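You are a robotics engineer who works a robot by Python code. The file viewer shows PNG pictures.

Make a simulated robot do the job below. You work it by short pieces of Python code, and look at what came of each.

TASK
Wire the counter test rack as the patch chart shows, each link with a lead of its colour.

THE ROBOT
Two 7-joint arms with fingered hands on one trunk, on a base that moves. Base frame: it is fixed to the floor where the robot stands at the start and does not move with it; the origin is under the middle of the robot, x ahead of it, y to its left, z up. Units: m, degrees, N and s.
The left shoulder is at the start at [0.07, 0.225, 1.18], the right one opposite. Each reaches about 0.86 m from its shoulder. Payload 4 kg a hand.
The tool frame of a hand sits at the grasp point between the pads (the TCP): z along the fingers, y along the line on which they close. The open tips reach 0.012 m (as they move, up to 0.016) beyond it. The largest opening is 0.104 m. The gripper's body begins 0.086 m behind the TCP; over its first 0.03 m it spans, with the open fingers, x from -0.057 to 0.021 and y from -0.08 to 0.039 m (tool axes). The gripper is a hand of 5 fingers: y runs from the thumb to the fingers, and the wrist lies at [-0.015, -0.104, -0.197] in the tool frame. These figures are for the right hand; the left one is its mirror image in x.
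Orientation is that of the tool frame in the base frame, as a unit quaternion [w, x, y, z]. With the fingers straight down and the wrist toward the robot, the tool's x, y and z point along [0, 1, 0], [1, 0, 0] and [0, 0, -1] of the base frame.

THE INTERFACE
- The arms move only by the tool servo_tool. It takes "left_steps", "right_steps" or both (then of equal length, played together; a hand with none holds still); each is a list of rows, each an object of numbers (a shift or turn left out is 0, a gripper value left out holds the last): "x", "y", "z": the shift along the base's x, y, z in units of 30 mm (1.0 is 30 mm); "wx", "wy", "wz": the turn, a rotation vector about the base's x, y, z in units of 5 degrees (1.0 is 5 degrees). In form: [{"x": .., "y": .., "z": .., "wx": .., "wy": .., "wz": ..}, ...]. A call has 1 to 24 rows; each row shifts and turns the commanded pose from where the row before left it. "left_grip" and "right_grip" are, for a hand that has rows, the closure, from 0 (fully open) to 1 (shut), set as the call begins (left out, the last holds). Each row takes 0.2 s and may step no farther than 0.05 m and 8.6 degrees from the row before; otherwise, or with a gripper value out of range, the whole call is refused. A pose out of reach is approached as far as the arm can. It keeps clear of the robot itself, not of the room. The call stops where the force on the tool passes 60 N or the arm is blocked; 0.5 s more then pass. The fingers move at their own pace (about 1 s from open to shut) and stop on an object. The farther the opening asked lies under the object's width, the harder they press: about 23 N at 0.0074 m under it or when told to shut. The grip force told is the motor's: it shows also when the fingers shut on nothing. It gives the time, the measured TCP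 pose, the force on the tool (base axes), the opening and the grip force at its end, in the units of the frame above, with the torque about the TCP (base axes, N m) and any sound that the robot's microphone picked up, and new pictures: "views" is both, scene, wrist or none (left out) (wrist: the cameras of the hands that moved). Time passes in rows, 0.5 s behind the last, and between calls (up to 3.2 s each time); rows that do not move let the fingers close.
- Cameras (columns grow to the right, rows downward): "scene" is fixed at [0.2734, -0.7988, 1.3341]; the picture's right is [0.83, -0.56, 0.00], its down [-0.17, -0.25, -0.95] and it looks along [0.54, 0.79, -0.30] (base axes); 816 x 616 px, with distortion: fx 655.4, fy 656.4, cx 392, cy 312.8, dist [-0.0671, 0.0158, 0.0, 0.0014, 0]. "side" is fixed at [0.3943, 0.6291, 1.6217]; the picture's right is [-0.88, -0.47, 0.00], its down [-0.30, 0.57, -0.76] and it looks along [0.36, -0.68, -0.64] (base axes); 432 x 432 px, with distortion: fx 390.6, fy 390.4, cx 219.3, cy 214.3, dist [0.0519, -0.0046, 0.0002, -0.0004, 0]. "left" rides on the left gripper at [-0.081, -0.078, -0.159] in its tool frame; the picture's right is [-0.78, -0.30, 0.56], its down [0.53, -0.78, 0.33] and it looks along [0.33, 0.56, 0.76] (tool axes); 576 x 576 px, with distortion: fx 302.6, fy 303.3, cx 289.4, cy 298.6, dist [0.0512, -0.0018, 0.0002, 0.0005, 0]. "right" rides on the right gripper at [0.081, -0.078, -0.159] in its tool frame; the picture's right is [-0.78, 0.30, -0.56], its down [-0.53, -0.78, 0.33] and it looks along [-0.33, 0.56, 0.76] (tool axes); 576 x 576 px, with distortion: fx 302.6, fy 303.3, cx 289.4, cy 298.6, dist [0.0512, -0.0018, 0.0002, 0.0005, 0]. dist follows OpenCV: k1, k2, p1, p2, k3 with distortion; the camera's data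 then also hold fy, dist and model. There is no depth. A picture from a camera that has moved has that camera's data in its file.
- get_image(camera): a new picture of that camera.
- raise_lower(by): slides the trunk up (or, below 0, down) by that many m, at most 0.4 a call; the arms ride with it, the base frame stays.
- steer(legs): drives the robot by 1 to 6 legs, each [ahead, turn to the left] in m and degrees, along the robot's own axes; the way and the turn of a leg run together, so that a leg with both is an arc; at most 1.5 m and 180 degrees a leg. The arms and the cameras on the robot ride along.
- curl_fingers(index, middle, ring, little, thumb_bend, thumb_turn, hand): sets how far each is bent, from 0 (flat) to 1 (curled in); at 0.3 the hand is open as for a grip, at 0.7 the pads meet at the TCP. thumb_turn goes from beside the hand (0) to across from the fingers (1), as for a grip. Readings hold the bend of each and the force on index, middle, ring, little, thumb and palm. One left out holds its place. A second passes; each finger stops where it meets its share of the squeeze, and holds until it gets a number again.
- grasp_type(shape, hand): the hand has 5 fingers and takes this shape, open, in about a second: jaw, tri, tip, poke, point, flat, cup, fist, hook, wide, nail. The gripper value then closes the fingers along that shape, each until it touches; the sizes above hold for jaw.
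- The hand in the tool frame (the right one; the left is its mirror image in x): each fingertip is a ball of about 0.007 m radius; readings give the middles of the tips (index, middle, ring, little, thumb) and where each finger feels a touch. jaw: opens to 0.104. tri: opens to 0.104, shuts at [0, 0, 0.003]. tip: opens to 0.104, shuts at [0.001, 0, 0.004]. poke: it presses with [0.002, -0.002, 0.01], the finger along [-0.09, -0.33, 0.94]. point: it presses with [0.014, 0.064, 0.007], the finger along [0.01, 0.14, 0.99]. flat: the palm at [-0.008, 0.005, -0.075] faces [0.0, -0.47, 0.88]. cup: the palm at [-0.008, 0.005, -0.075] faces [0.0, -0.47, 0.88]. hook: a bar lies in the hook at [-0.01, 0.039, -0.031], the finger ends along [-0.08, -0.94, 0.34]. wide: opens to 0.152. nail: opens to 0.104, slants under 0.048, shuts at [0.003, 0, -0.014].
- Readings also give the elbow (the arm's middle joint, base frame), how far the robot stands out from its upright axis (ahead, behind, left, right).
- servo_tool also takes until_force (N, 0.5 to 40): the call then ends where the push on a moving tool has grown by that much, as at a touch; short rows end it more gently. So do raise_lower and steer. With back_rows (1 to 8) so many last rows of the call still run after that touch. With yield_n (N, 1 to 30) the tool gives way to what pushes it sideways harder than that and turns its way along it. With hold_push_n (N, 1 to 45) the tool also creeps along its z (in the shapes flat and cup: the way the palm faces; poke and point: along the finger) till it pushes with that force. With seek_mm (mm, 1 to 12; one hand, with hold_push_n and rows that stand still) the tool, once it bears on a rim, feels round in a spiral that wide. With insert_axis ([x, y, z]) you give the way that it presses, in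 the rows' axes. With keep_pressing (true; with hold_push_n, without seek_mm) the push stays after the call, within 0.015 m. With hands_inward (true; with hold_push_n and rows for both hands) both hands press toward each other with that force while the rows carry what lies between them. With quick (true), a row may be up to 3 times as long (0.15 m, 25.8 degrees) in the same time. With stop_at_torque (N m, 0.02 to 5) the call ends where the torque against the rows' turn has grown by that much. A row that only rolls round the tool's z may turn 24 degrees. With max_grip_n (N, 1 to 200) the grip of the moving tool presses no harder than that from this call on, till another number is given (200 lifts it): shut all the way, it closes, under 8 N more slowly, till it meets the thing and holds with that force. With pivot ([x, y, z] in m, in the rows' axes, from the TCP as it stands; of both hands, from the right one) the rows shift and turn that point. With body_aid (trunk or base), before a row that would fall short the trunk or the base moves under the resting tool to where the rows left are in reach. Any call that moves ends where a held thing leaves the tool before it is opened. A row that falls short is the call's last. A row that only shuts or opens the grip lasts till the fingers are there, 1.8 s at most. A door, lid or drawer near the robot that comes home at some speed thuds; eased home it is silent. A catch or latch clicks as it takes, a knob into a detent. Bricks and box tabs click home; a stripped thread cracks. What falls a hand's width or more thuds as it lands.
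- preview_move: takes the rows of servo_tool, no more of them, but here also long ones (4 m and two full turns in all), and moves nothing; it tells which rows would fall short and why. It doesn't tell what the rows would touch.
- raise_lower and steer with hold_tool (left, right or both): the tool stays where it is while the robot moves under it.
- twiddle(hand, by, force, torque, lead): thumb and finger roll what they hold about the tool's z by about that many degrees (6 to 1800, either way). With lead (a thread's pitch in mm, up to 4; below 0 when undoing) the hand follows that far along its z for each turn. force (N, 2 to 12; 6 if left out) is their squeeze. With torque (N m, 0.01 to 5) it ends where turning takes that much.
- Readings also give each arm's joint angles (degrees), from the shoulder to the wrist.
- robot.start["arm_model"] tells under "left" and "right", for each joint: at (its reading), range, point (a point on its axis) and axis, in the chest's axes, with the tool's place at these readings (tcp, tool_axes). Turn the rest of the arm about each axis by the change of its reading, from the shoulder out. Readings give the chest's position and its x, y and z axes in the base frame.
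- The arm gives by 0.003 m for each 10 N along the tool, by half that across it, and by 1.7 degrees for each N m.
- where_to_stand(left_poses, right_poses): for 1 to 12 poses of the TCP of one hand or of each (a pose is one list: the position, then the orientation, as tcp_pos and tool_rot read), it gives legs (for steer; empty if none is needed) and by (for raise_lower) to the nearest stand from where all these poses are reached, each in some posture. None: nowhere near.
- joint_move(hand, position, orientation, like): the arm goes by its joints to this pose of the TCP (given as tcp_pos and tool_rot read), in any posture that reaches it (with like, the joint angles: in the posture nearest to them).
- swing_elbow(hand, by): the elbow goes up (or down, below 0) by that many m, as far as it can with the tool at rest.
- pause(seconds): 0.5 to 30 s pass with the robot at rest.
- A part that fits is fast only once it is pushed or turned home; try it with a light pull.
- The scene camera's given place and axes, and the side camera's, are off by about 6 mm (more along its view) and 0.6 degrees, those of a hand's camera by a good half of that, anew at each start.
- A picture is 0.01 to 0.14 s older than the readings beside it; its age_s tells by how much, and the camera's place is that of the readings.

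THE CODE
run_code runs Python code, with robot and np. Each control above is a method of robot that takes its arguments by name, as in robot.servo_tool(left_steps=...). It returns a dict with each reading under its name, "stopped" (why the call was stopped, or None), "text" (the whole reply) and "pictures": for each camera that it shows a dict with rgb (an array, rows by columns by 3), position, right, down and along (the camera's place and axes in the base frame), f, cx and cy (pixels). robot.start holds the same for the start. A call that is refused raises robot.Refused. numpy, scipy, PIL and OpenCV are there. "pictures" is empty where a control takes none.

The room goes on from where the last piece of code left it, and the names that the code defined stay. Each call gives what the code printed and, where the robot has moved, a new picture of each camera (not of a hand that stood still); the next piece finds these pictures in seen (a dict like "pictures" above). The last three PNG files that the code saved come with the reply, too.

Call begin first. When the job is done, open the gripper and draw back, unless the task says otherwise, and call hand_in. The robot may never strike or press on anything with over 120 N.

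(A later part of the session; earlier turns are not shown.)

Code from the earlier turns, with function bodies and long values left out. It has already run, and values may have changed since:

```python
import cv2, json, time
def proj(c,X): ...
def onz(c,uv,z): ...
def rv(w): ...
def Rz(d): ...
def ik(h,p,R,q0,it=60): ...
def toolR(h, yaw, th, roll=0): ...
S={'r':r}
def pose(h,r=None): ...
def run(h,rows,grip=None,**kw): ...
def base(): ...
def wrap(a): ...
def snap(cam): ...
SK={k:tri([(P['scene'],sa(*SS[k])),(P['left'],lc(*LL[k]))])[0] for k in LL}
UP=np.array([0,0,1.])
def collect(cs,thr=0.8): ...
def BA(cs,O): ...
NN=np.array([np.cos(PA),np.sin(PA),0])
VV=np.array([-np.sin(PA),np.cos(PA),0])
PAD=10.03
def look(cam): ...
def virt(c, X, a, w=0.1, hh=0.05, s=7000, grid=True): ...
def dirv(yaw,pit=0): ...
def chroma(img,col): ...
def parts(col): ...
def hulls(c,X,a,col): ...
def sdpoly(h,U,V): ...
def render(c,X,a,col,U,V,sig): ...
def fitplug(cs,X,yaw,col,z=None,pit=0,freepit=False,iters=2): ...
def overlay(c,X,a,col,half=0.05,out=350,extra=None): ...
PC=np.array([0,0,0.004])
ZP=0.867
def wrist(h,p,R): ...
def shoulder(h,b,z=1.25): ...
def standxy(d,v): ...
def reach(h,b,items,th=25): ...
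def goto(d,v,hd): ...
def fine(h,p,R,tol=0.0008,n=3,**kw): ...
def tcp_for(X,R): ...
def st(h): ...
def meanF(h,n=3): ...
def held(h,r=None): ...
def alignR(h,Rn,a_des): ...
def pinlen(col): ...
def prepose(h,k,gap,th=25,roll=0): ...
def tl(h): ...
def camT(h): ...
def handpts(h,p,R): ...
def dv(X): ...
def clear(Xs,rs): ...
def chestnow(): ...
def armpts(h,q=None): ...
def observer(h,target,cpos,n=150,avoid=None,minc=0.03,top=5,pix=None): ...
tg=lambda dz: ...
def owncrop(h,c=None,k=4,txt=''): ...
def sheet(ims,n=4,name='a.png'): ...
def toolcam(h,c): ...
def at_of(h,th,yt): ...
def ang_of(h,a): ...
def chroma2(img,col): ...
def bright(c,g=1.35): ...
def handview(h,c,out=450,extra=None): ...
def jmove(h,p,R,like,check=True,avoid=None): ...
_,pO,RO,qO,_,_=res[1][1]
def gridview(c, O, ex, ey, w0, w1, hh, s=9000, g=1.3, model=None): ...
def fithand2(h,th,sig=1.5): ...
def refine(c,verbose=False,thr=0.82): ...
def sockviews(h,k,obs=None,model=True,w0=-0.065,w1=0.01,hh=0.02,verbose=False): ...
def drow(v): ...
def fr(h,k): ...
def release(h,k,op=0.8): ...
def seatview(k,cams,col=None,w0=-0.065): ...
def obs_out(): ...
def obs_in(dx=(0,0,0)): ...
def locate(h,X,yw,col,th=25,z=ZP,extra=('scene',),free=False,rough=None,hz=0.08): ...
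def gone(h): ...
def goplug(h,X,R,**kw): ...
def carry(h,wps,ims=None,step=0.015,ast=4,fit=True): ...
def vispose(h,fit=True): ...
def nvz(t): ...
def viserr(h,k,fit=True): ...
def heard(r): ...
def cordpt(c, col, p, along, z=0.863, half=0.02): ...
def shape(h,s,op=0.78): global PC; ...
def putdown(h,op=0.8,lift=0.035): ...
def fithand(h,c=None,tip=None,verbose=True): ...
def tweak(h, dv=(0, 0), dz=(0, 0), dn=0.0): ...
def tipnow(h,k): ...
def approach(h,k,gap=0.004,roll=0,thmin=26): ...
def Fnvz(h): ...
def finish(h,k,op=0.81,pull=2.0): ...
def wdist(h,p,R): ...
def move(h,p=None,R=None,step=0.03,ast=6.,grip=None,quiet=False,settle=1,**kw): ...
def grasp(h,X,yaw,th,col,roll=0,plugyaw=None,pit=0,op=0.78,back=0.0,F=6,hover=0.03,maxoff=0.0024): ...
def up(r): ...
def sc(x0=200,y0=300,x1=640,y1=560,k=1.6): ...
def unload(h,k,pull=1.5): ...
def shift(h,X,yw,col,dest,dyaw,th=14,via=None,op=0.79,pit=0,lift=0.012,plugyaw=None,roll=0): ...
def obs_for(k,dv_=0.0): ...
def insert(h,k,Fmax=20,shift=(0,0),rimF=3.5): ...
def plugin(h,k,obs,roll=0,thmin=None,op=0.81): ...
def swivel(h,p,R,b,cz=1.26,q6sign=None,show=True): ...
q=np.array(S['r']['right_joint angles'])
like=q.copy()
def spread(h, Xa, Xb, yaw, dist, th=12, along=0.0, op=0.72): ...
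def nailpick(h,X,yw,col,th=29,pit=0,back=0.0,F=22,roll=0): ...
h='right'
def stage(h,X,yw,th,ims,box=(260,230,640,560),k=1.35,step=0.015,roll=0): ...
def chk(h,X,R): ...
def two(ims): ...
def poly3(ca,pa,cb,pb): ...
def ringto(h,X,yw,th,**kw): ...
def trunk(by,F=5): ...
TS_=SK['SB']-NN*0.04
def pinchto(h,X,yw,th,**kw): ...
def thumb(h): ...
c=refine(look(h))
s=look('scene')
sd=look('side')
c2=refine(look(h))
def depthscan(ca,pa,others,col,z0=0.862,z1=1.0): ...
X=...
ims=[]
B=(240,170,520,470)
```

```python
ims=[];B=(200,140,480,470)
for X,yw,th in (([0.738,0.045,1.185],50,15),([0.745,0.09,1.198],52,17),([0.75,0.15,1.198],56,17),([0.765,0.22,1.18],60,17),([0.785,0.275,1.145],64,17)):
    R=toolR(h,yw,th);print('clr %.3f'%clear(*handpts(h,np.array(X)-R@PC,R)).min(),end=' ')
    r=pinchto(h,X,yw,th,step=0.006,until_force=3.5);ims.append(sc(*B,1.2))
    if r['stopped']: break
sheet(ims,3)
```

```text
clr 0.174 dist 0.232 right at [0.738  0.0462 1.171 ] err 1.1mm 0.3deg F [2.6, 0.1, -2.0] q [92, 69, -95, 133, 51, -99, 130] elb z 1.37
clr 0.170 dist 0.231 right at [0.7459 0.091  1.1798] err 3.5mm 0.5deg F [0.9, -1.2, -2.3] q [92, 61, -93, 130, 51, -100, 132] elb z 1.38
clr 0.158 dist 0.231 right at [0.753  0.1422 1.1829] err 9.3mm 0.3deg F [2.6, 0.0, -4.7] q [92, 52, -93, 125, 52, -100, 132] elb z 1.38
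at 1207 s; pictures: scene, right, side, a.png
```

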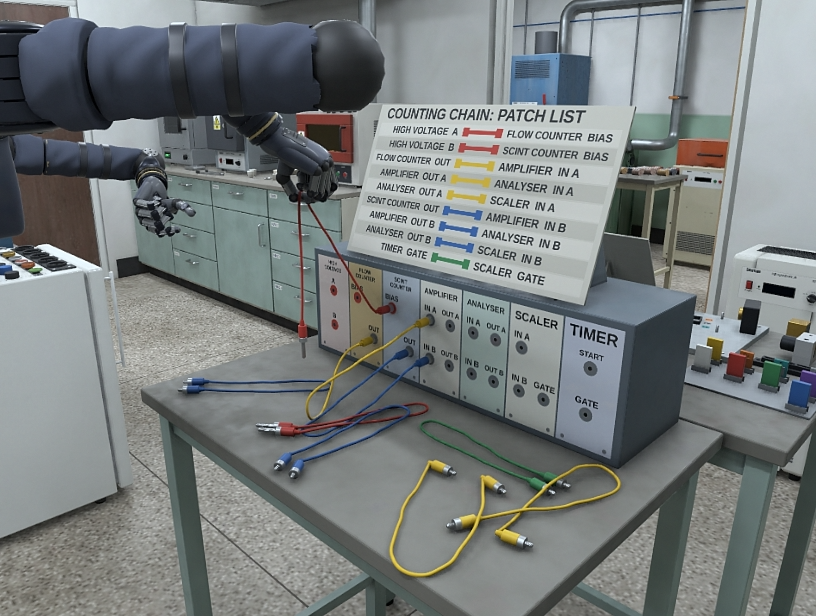

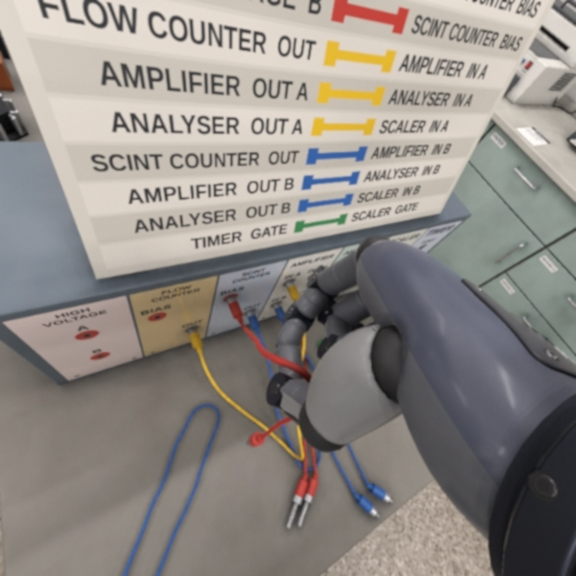

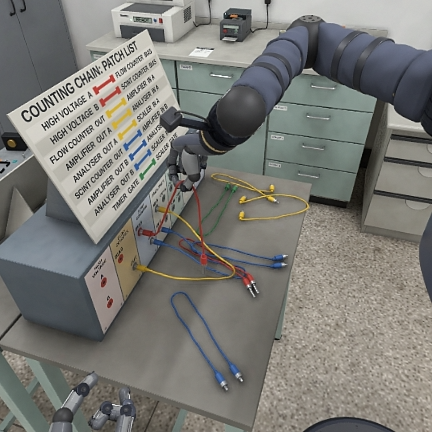

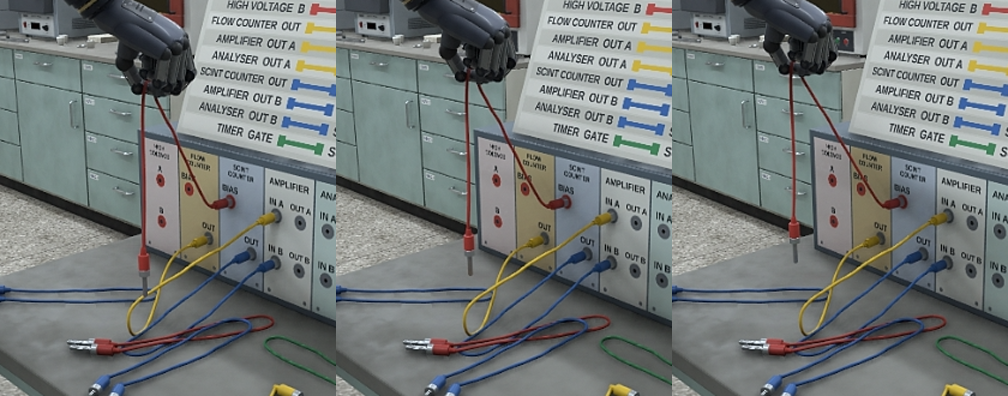

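```python
ims=[];B=(190,170,470,470)
for X,yw,th in (([0.765,0.155,1.175],56,17),([0.775,0.21,1.155],58,17),([0.795,0.268,1.125],60,17),([0.797,0.28,1.095],60,17),([0.77,0.275,1.06],60,17),([0.735,0.255,1.01],60,15)):
    R=toolR(h,yw,th);print('clr %.3f'%clear(*handpts(h,np.array(X)-R@PC,R)).min(),end=' ')
    r=pinchto(h,X,yw,th,step=0.006,until_force=3.5);ims.append(sc(*B,1.2))
    if r['stopped'] and len(ims)>1: break
sheet(ims,3)
```

```text
clr 0.131 dist 0.205 right at [0.7644 0.157  1.1621] err 2.4mm 0.3deg F [0.5, 0.2, 0.4] q [90, 50, -94, 121, 49, -97, 132] elb z 1.37
clr 0.103 dist 0.203 right at [0.7742 0.2096 1.1411] err 2.5mm 0.3deg F [-0.4, 0.8, -0.5] q [87, 40, -96, 113, 46, -95, 133] elb z 1.36
clr 0.061 dist 0.211 right at [0.7966 0.2723 1.1108] err 3.1mm 0.5deg F [0.2, -1.0, -0.6] q [83, 30, -96, 99, 44, -91, 131] elb z 1.34
clr 0.042 dist 0.203 right at [0.7988 0.2821 1.0782] err 2.5mm 0.2deg F [0.1, -0.6, -1.6] q [81, 28, -98, 95, 41, -88, 132] elb z 1.33
clr 0.065 dist 0.194 right at [0.7686 0.274  1.0456] err 3.2mm 0.5deg F [0.4, 0.3, -0.1] q [78, 28, -101, 100, 38, -90, 138] elb z 1.31
clr 0.099 dist 0.186 right at [0.7337 0.2551 0.9948] err 2.0mm 0.3deg F [-0.6, 0.3, -0.7] q [73, 28, -104, 102, 33, -90, 143] elb z 1.28
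at 1230 s; pictures: scene, right, side, a.png
```

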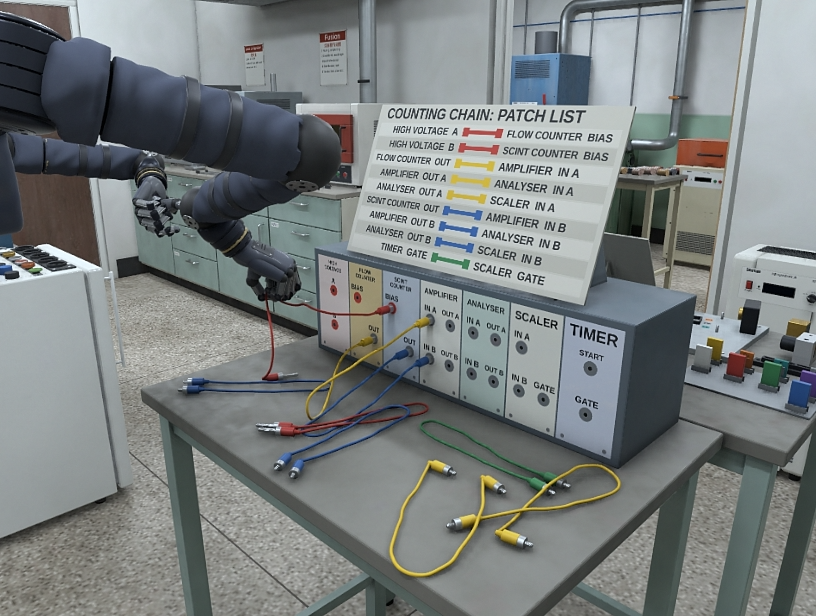

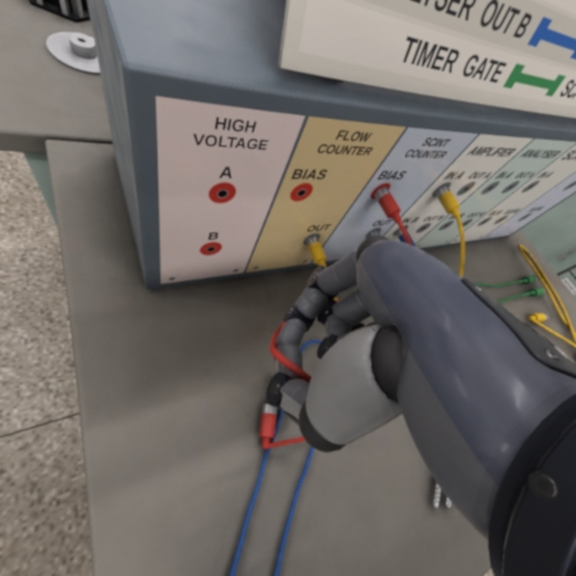

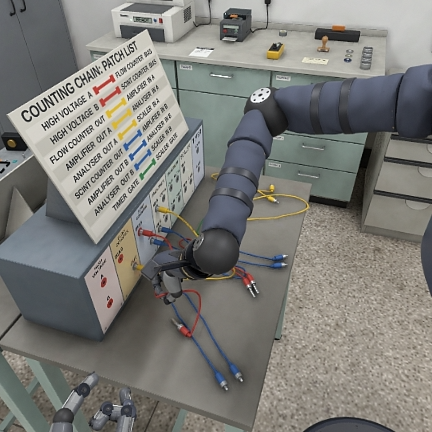

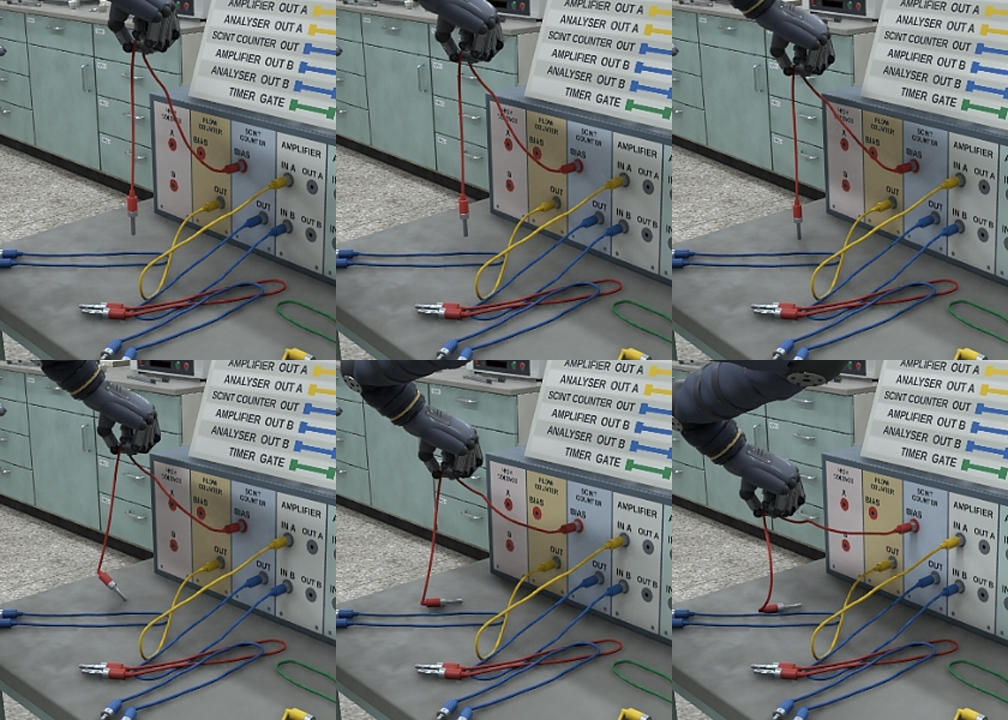

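```python
ims=[];B=(190,230,430,450)
for X,yw,th in (([0.76,0.28,1.05],60,15),([0.765,0.29,1.02],60,15),([0.75,0.285,0.97],60,14),([0.73,0.27,0.93],60,14)):
    R=toolR(h,yw,th);print('clr %.3f'%clear(*handpts(h,np.array(X)-R@PC,R)).min(),end=' ')
    r=pinchto(h,X,yw,th,step=0.006,until_force=3.5);ims.append(cv2.resize(np.ascontiguousarray(snap(h)['rgb'][200:576,100:476]),(340,340)))
    if r['stopped']: break
sheet(ims,2)
```

```text
clr 0.071 dist 0.199 right at [0.7625 0.2835 1.0359] err 3.3mm 0.5deg F [-0.4, 0.0, -0.4] q [76, 26, -100, 97, 38, -90, 136] elb z 1.30
clr 0.063 dist 0.200 right at [0.7674 0.2902 1.0065] err 2.4mm 0.4deg F [-1.0, -0.3, -0.2] q [74, 23, -102, 92, 36, -88, 137] elb z 1.29
clr 0.078 dist 0.202 right at [0.7501 0.2845 0.9541] err 1.7mm 0.3deg F [0.5, -0.3, 0.5] q [69, 22, -104, 90, 33, -85, 141] elb z 1.26
clr 0.041 dist 0.210 right at [0.7305 0.2711 0.9153] err 0.4mm 0.4deg F [1.4, -1.7, 1.1] q [65, 22, -107, 89, 29, -83, 144] elb z 1.24
at 1239 s; pictures: scene, right, side, a.png
```

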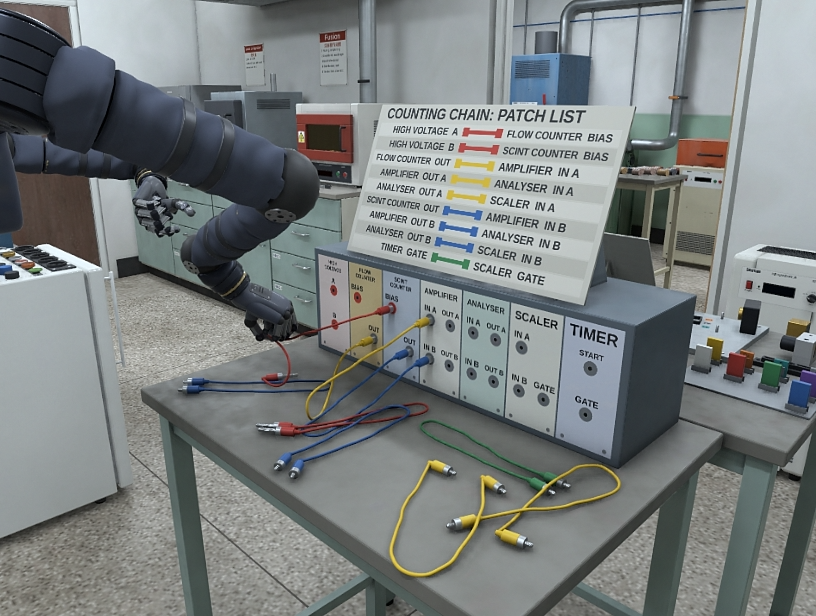

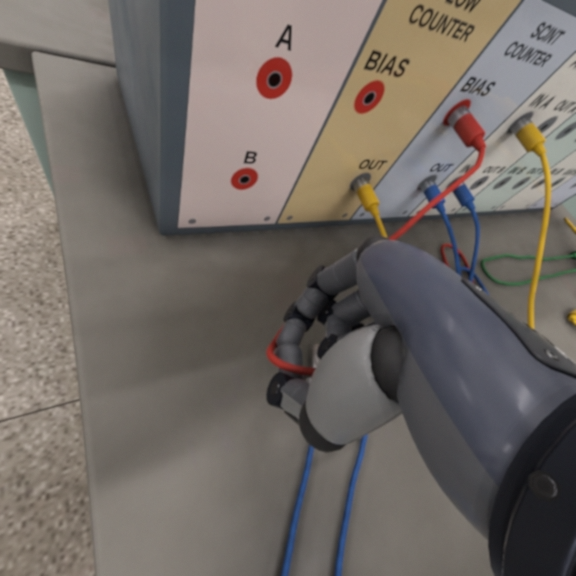

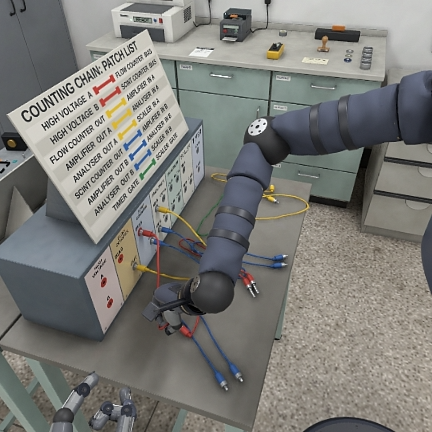

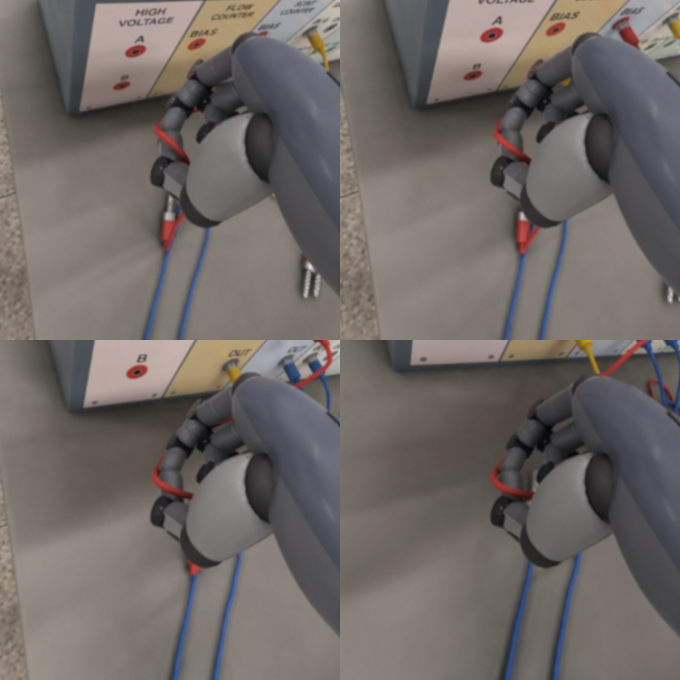

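```python
pinchto(h,[0.735,0.235,0.94],60,14,step=0.006,until_force=3.5)
run(h,[{}]*5,grip=0.3,max_grip_n=6);ims=[sc(*B,2)]
r=run(h,[drow(UP*0.01)]*6+[{}],until_force=3);ims.append(sc(*B,2));tl(h);sheet(ims,2)
```

```text
dist 0.179 right at [0.7348 0.2351 0.9232] err 2.2mm 0.5deg F [0.6, -0.4, -0.4] q [67, 28, -108, 96, 28, -83, 145] elb z 1.25
t 1245.5 gap 71.9 gF 0.1 ff [0.0, 0.0, 0.1, 0.1, 0.1] F [0.6, 0.4, 0.7] tips [0.3, 43.2, 3.0] [-0.7, -43.5, 3.0] touch ['--', '--']
at 1246 s; pictures: scene, right, side, a.png
```

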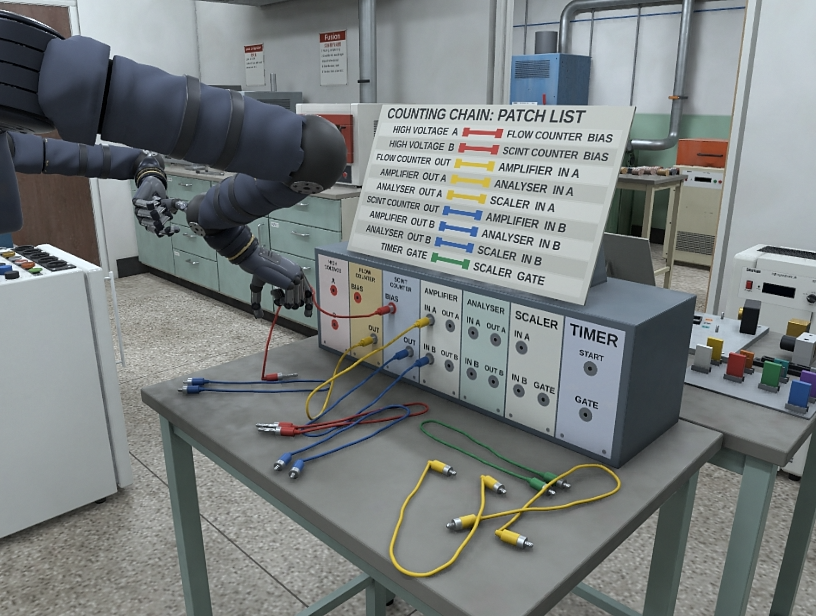

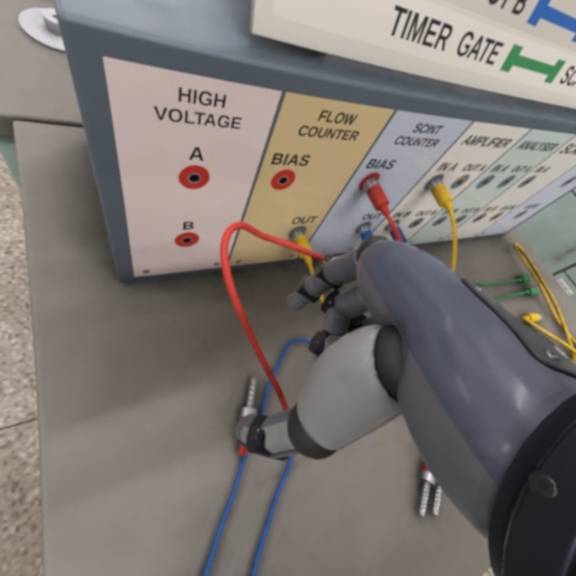

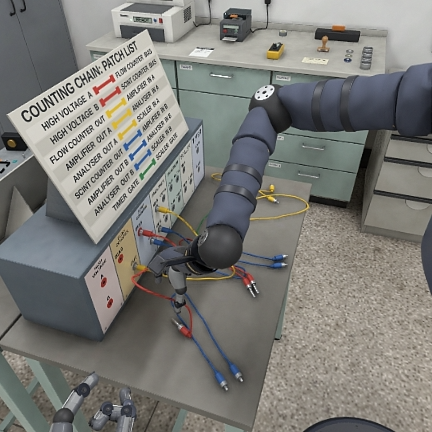

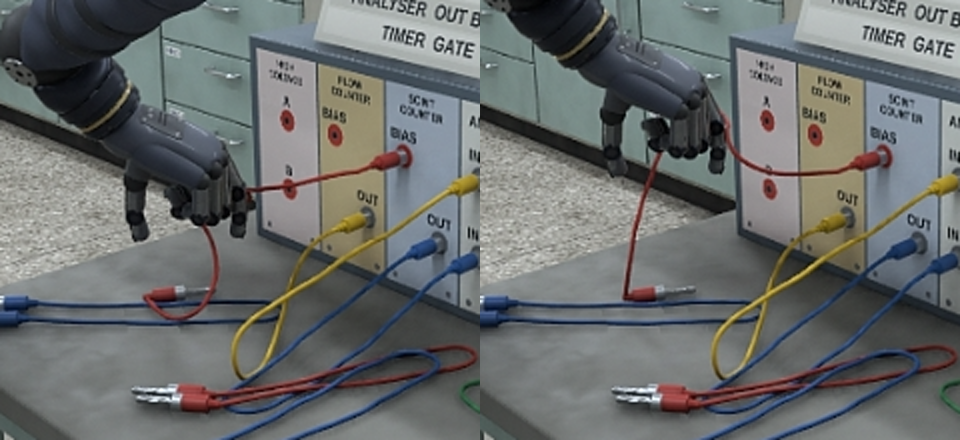

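```python
ims=[]
r=run(h,[drow([-0.002,-0.01,0.002])]*5+[{}],until_force=3);ims.append(sc(*B,2))
r=run(h,[drow([-0.002,-0.004,0.012])]*5+[{}],until_force=3);ims.append(sc(*B,2));tl(h);sheet(ims,2)
```

```text
t 1251.0 gap 71.9 gF 0.1 ff [0.0, 0.0, 0.0, 0.1, 0.0] F [-0.3, -0.5, -0.3] tips [0.3, 43.2, 3.0] [-0.7, -43.5, 3.0] touch ['--', '--']
at 1251 s; pictures: scene, right, side, a.png
```

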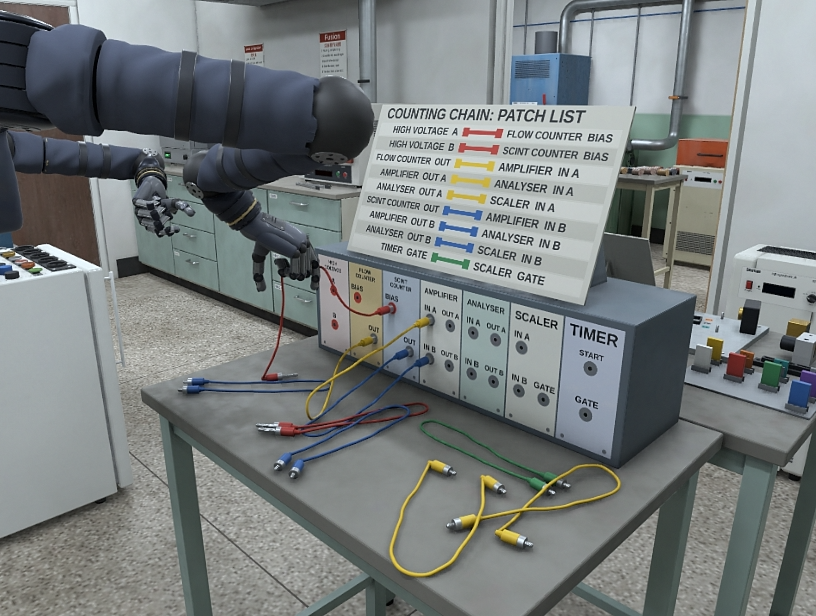

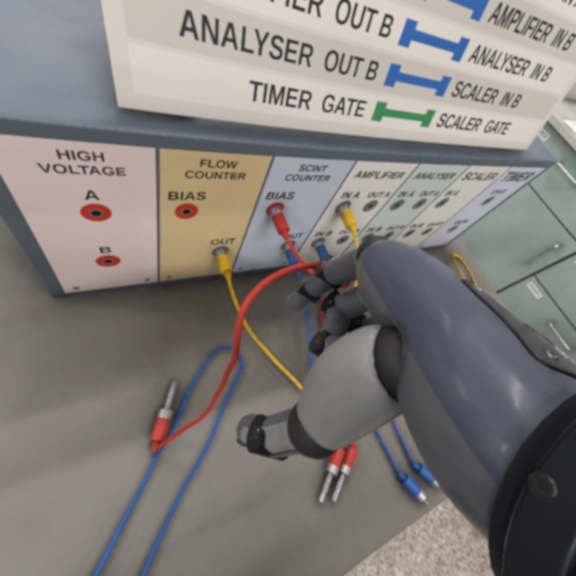

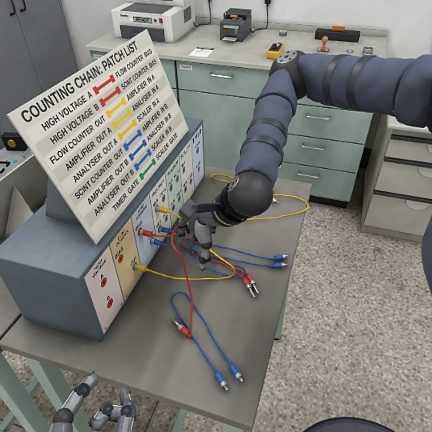

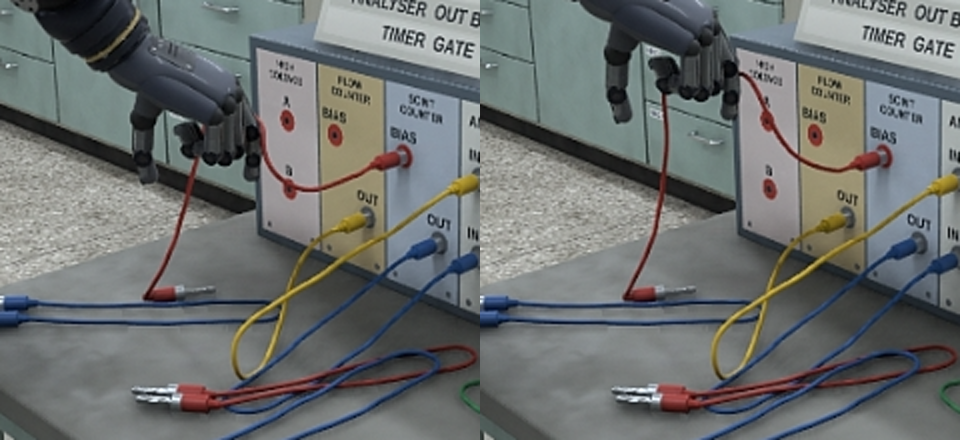

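```python
r=run(h,[drow([-0.008,-0.004,0.006])]*6+[{}],until_force=3)
c=refine(look(h));s=look('scene');l=look('left')
X2,y2,p2,e=fitplug([c,s],np.array([0.72,0.235,ZP]),-18,'red',z=ZP);print(X2,y2,e,dv(X2))
sheet([overlay(bright(cc,1.15),X2,dirv(y2),'red',half=0.06,out=400) for cc in (c,s)],2)
b=base()
for cz in (1.26,1.37):
  for X,yw,th in ((X2,y2,28),(SK['HVB']-NN*0.05,PAD,28),(SK['HVA']-NN*0.05,PAD,25),(SK['FB']-NN*0.05,PAD,25)):
    for bb in (b,np.r_[standxy(0.69,0.45),10.]):
        R=toolR(h,yw,th);o=swivel(h,tcp_for(X,R),R,bb,cz=cz,q6sign=1,show=False)
        print(cz,np.round(X,2),np.round(bb,2),[('%.2f'%e,np.round(q).astype(int).tolist()) for e,q in o][::2])
```

```text
[0.7076 0.2384 0.8666] -15.292007667357906 0.25579422110419275 (array([0.1613]), array([0.2851]))
1.26 [0.71 0.24 0.87] [ 0.18  0.16 22.6 ] [('1.14', [69, 7, -103, 70, -118, 113, 26]), ('1.14', [69, 7, -104, 70, -117, 112, 26]), ('1.16', [73, 6, -110, 70, -110, 108, 28])]
1.26 [0.71 0.24 0.87] [ 0.16  0.31 10.  ] [('0.97', [21, -11, -23, 80, 132, 113, -45]), ('1.13', [68, 15, -102, 80, -129, 111, 15]), ('1.15', [71, 14, -106, 80, -125, 108, 17])]
1.26 [0.82 0.27 0.93] [ 0.18  0.16 22.6 ] [('1.03', [42, -2, -39, 68, 158, 112, -45]), ('1.12', [64, 11, -81, 68, -152, 111, -16]), ('1.20', [80, 9, -109, 68, -124, 99, -3])]
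1.26 [0.82 0.27 0.93] [ 0.16  0.31 10.  ] [('1.04', [47, 9, -53, 75, 175, 107, -45]), ('1.13', [65, 16, -84, 75, -154, 103, -24]), ('1.21', [82, 14, -112, 75, -129, 92, -10])]
1.26 [0.81 0.27 1.  ] [ 0.18  0.16 22.6 ] [('1.04', [41, -17, -14, 73, 129, 111, -68]), ('1.20', [79, 13, -92, 73, -132, 112, -13]), ('1.24', [88, 11, -107, 73, -117, 104, -7])]
1.26 [0.81 0.27 1.  ] [ 0.16  0.31 10.  ] [('1.14', [66, 17, -73, 79, -155, 113, -34]), ('1.16', [72, 18, -82, 79, -146, 110, -28]), ('1.26', [90, 16, -110, 79, -121, 96, -15])]
1.26 [0.83 0.2  1.  ] [ 0.18  0.16 22.6 ] [('1.19', [77, 25, -89, 84, -135, 113, -15]), ('1.21', [80, 25, -95, 84, -130, 110, -12]), ('1.25', [90, 23, -109, 84, -118, 102, -6])]
1.26 [0.83 0.2  1.  ] [ 0.16  0.31 10.  ] [('1.09', [55, 22, -55, 85, -171, 113, -49]), ('1.17', [72, 28, -82, 85, -146, 106, -31]), ('1.27', [92, 26, -113, 85, -123, 92, -17])]
1.37 [0.71 0.24 0.87] [ 0.18  0.16 22.6 ] [('1.10', [31, -10, -37, 47, 157, 108, -10]), ('1.14', [45, -1, -77, 47, -156, 108, 9]), ('1.19', [57, -1, -104, 47, -127, 100, 19])]
1.37 [0.71 0.24 0.87] [ 0.16  0.31 10.  ] [('1.09', [29, 0, -46, 59, 162, 105, -19]), ('1.14', [45, 8, -81, 59, -160, 105, 1]), ('1.19', [59, 7, -109, 59, -132, 96, 14])]
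1.37 [0.82 0.27 0.93] [ 0.18  0.16 22.6 ] [('1.14', [42, -2, -49, 49, 167, 97, -30]), ('1.19', [56, 3, -83, 49, -158, 96, -15]), ('1.24', [67, 2, -111, 49, -131, 89, -5])]
1.37 [0.82 0.27 0.93] [ 0.16  0.31 10.  ] [('1.13', [40, 4, -51, 58, 168, 91, -40]), ('1.19', [56, 10, -85, 58, -160, 90, -22]), ('1.25', [69, 8, -114, 58, -136, 82, -10])]
1.37 [0.81 0.27 1.  ] [ 0.18  0.16 22.6 ] [('1.15', [47, 2, -51, 61, 174, 109, -36]), ('1.22', [62, 8, -82, 61, -151, 106, -18]), ('1.29', [76, 7, -110, 61, -124, 96, -6])]
1.37 [0.81 0.27 1.  ] [ 0.16  0.31 10.  ] [('1.15', [45, 7, -53, 68, 175, 103, -45]), ('1.22', [62, 14, -85, 68, -153, 99, -26]), ('1.30', [78, 12, -113, 68, -129, 88, -13])]
1.37 [0.83 0.2  1.  ] [ 0.18  0.16 22.6 ] [('1.14', [42, 12, -49, 73, 175, 110, -39]), ('1.22', [61, 20, -82, 73, -151, 106, -18]), ('1.30', [78, 18, -112, 73, -126, 94, -4])]
1.37 [0.83 0.2  1.  ] [ 0.16  0.31 10.  ] [('1.14', [43, 16, -50, 74, 177, 100, -48]), ('1.23', [62, 24, -85, 74, -153, 96, -28]), ('1.31', [80, 21, -115, 74, -130, 85, -14])]
at 1254 s; pictures: scene, right, side, a.png
```

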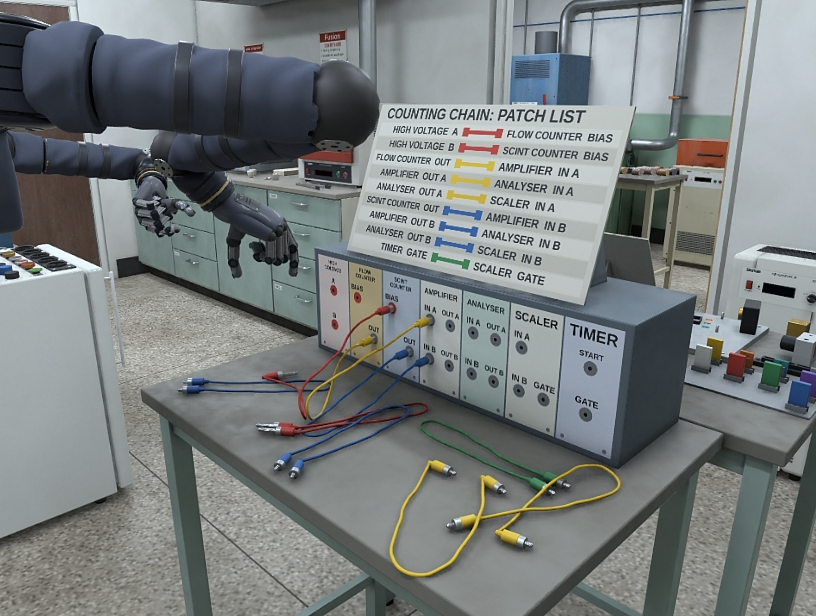

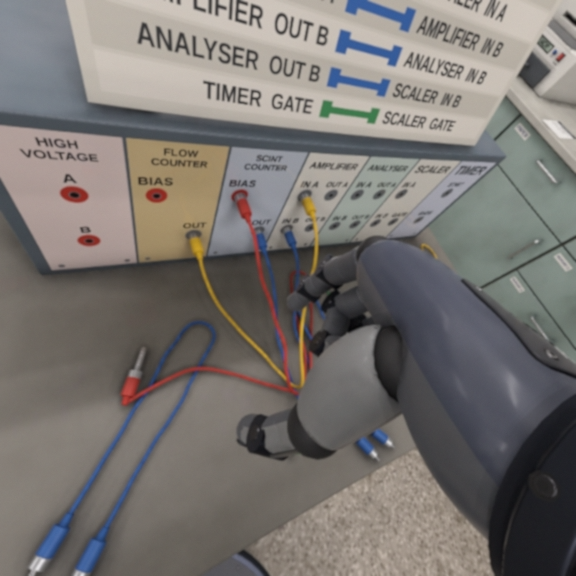

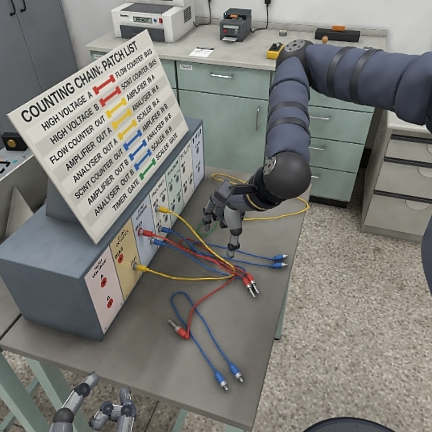

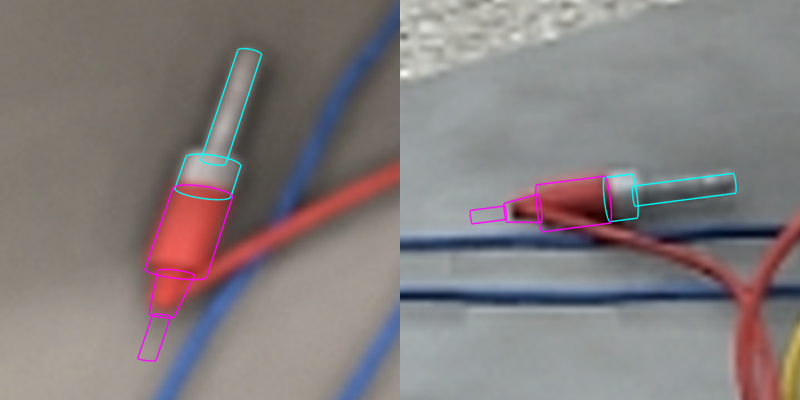

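```python
print(S['r']['right_joint angles'],pose('left')[0])
R=toolR(h,60,25);move(h,[0.62,0.17,1.15],R,grip=0.78)
q=np.array(S['r']['right_joint angles']);like=q.copy();like[4]=wrap(q[4]+180);like[5]*=-1;like[6]=wrap(q[6]+180);print(q,like)
r=jmove(h,np.array([0.62,0.17,1.15]),R,like,avoid=armpts('left'))
```

```text
[82.0, 48.9, -104.1, 135.3, 38.8, -101.6, 145.2] [0.6431 0.4849 1.124 ]
Traceback (most recent call last):
  File "code127", line 2, in <module>
    R=toolR(h,60,25);move(h,[0.62,0.17,1.15],R,grip=0.78)
                     ~~~~^^^^^^^^^^^^^^^^^^^^^^^^^^^^^^^^
  File "code50", line 7, in move
    if not 0.235<w<0.63: raise RuntimeError('wrist distance %.3f'%w)
                         ^^^^^^^^^^^^^^^^^^^^^^^^^^^^^^^^^^^^^^^^^^^
RuntimeError: wrist distance 0.223
at 1254 s; pictures: none, as the robot has not moved
```

```python
def flipcheck(h,p,R):
    ch,hd=chestnow();q0,ok=ik(h,Rz(-hd)@(np.array(p)-ch),Rz(-hd)@R,np.array(S['r'][h+'_joint angles']));q=q0.copy();q[4]=wrap(q[4]+180);q[5]*=-1;q[6]=wrap(q[6]+180)
    av=armpts('left' if h=='right' else 'right');cl=ca=9
    for t in np.linspace(0,1,15):
        A,rr=armpts(h,q0+(q-q0)*t);cl=min(cl,clear(A,rr).min());ca=min(ca,(np.linalg.norm(A[:,None]-av[0][None],axis=2)-rr[:,None]-av[1][None]).min())
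    print(p,ok,np.round(q0),np.round(q),'wd %.3f clear %.3f other %.3f'%(wdist(h,np.array(p),R),cl,ca));return q
for p,yw,th in (([0.68,0.15,1.08],50,20),([0.70,0.05,1.08],50,15),([0.68,-0.05,1.08],45,15),([0.68,-0.15,1.1],40,15)): flipcheck(h,p,toolR(h,yw,th))
```

```text
[0.68, 0.15, 1.08] True [  78.   46. -103.  132.   36. -105.  156.] [  78.   46. -103.  132. -144.  105.  -24.] wd 0.299 clear 0.160 other 0.111
[0.7, 0.05, 1.08] True [  82.   65. -106.  135.   35.  -95.  143.] [  82.   65. -106.  135. -145.   95.  -37.] wd 0.281 clear 0.143 other 0.185
[0.68, -0.05, 1.08] True [  82.   87. -110.  141.   29.  -87.  137.] [  82.   87. -110.  141. -151.   87.  -43.] wd 0.251 clear 0.165 other 0.272
[0.68, -0.15, 1.1] True [  85.  107. -108.  139.   33.  -76.  122.] [  85.  107. -108.  139. -147.   76.  -58.] wd 0.262 clear 0.184 other 0.397
at 1254 s; pictures: none, as the robot has not moved
```

```python
p=np.array([0.69,0.14,1.11]);R=toolR(h,50,20);move(h,p,R,grip=0.78)
q=flipcheck(h,p,R);r=jmove(h,p,R,q,avoid=armpts('left'))
if r:
    move(h,[0.68,0.22,1.03],toolR(h,10,25))
    X2,y2,p2,ims=locate(h,X2,y2,'red',th=26,rough=-5,hz=0.085);sheet(ims,2);print(S['r']['right_joint angles'])
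```

```text
right at [0.6907 0.1399 1.1104] err 0.8mm 0.4deg F [-0.1, 0.4, -0.3] q [82, 49, -100, 133, 40, -105, 153] elb z 1.34
[0.69 0.14 1.11] True [  82.   49. -100.  133.   40. -105.  153.] [  82.   49. -100.  133. -140.  105.  -27.] wd 0.291 clear 0.159 other 0.138
jmove ik True [  82.   49. -100.  133. -140.  105.  -27.] clear 0.159 other 0.138
right [0.6892, 0.1397, 1.1112] [80.0, 49.3, -98.9, 133.3, -140.8, 105.4, -28.0]
right at [0.682  0.221  1.0286] err 2.6mm 0.4deg F [0.6, 0.1, 0.6] q [83, 15, -114, 101, -115, 109, 21] elb z 1.33
plug [0.7077 0.2379 0.8669] yaw -15.3 pit -0.0 rms 0.26 d 0.161 v 0.285
[73.1, 4.0, -116.9, 81.3, -110.1, 104.3, 32.2]
at 1264 s; pictures: scene, right, side, a.png
```

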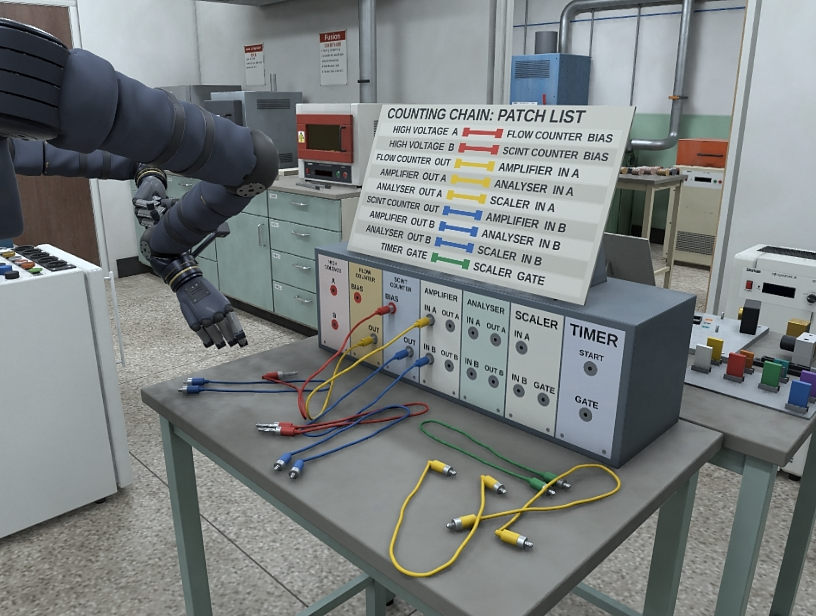

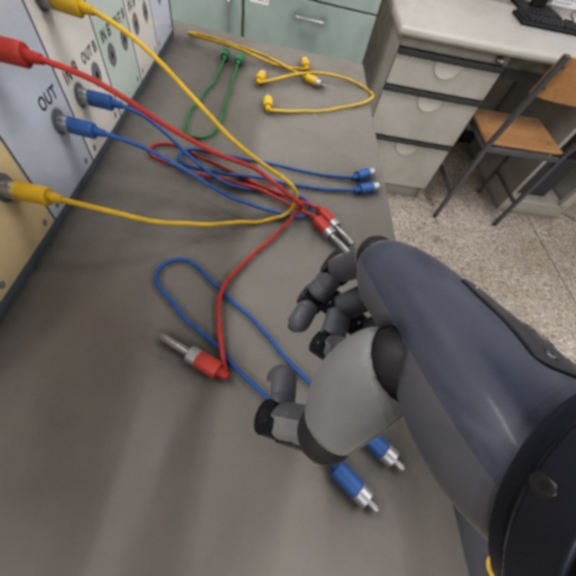

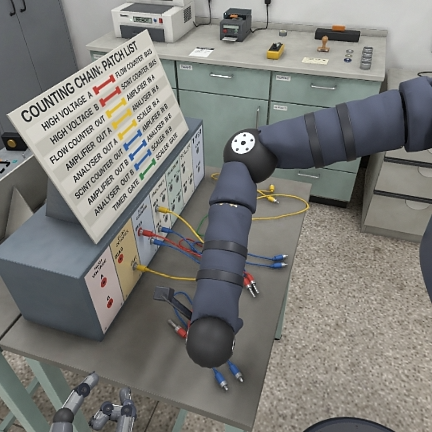

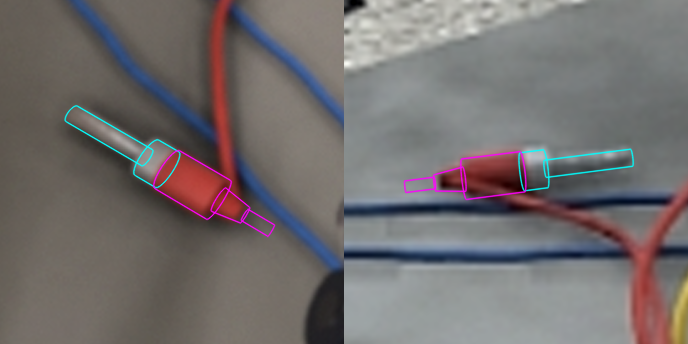

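```python
a=dirv(y2);n=np.array([-a[1],a[0],0]);Xa=X2+a*0.027
spread(h,Xa,Xa-n*0.026,0,0.032,th=14)
X2,y2,p2,ims=locate(h,X2+n*0.014,20,'red',th=26,rough=15,hz=0.085);sheet(ims,2);print(S['r']['right_joint angles'])
```

```text
finger 0 sep 25.1 touch z 0.8696
t 1277.5 gap 30.6 gF 0.0 ff [0.1, 0.1, 0.0, 0.0, 0.0] F [0.1, -0.7, -0.1] tips [0.6, 20.9, 4.2] [-0.2, -22.9, 3.4] touch ['--', '--']
plug [0.7113 0.2637 0.8668] yaw -1.9 pit -0.0 rms 0.26 d 0.153 v 0.309
[76.1, 9.8, -119.1, 96.3, -122.1, 103.7, 23.0]
at 1280 s; pictures: scene, right, side, a.png
```

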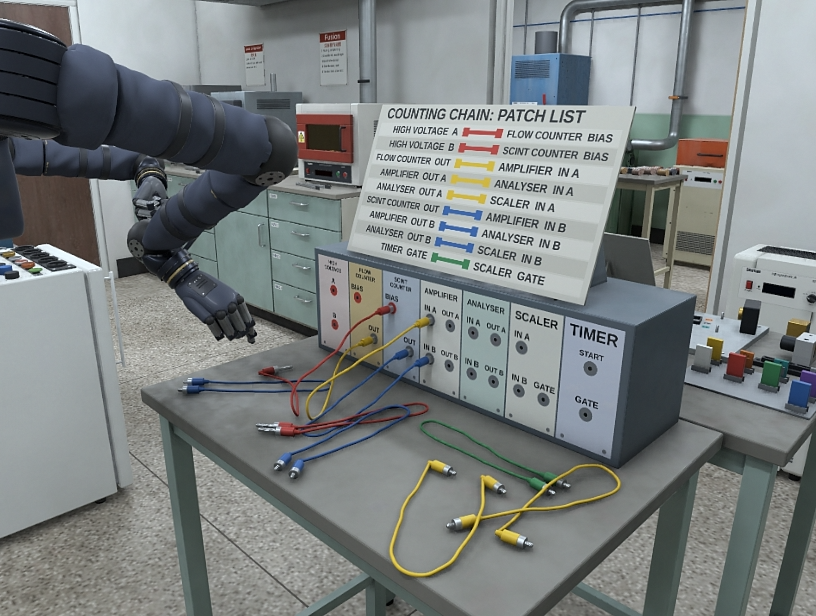

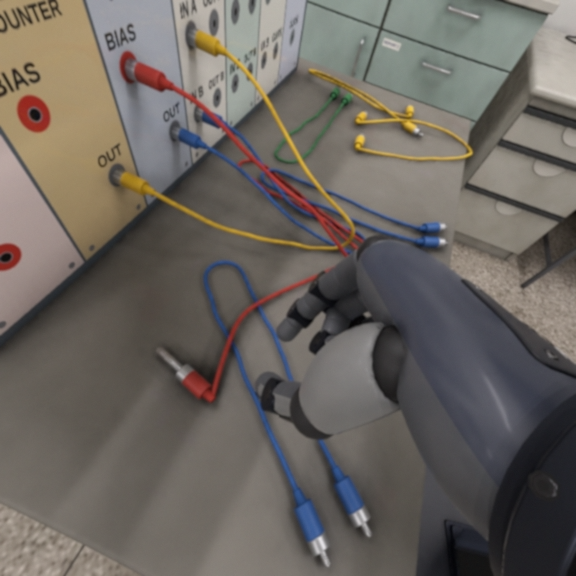

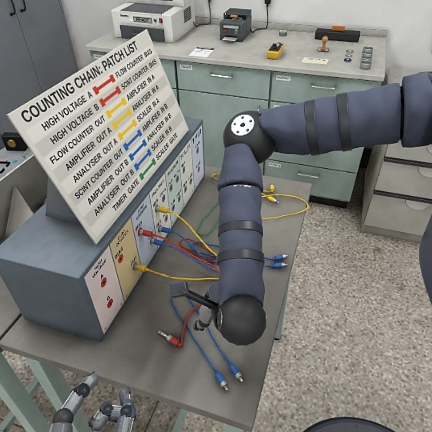

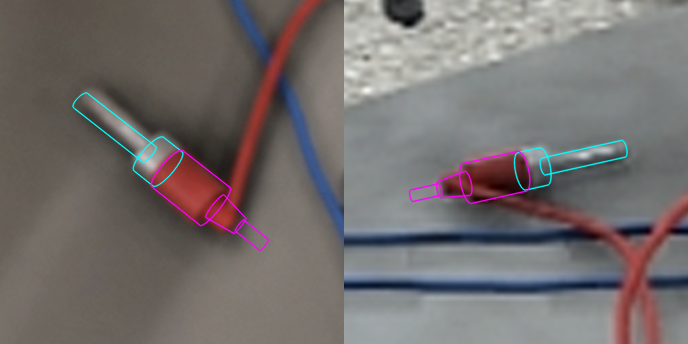

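```python
ok=nailpick(h,X2,y2-1,'red',th=28,back=-0.002);print(ok)
k='HVB'
if ok:
    T=SK[k]-NN*0.08
    ok=carry(h,[(X2+UP*0.04,toolR(h,y2,28)),(T,toolR(h,PAD,28))],fit=False)
print(pose('left')[0],pO+VV*(0.298-0.062), wdist('left',pO+VV*(0.298-0.062),RO))
sheet(sockviews(h,k,None,w0=-0.09),1)
```

```text
pinch-aim mm [ 0.5 -0.1  2.8]
t 1290.2 gap 23.2 gF 0.1 ff [0.0, 0.3, 0.0, 0.0, 1.0] F [0.66, -0.5, 4.32] tips [1.6, 19.5, -14.5] [1.5, -18.7, -15.0] touch ['--', [-2.1, -22.1, -6.6]]
too high, not closing
False
[0.6426 0.4851 1.1241] [0.6837 0.4457 0.9521] 0.6586102260640104
at 1290 s; pictures: scene, right, side, a.png
```

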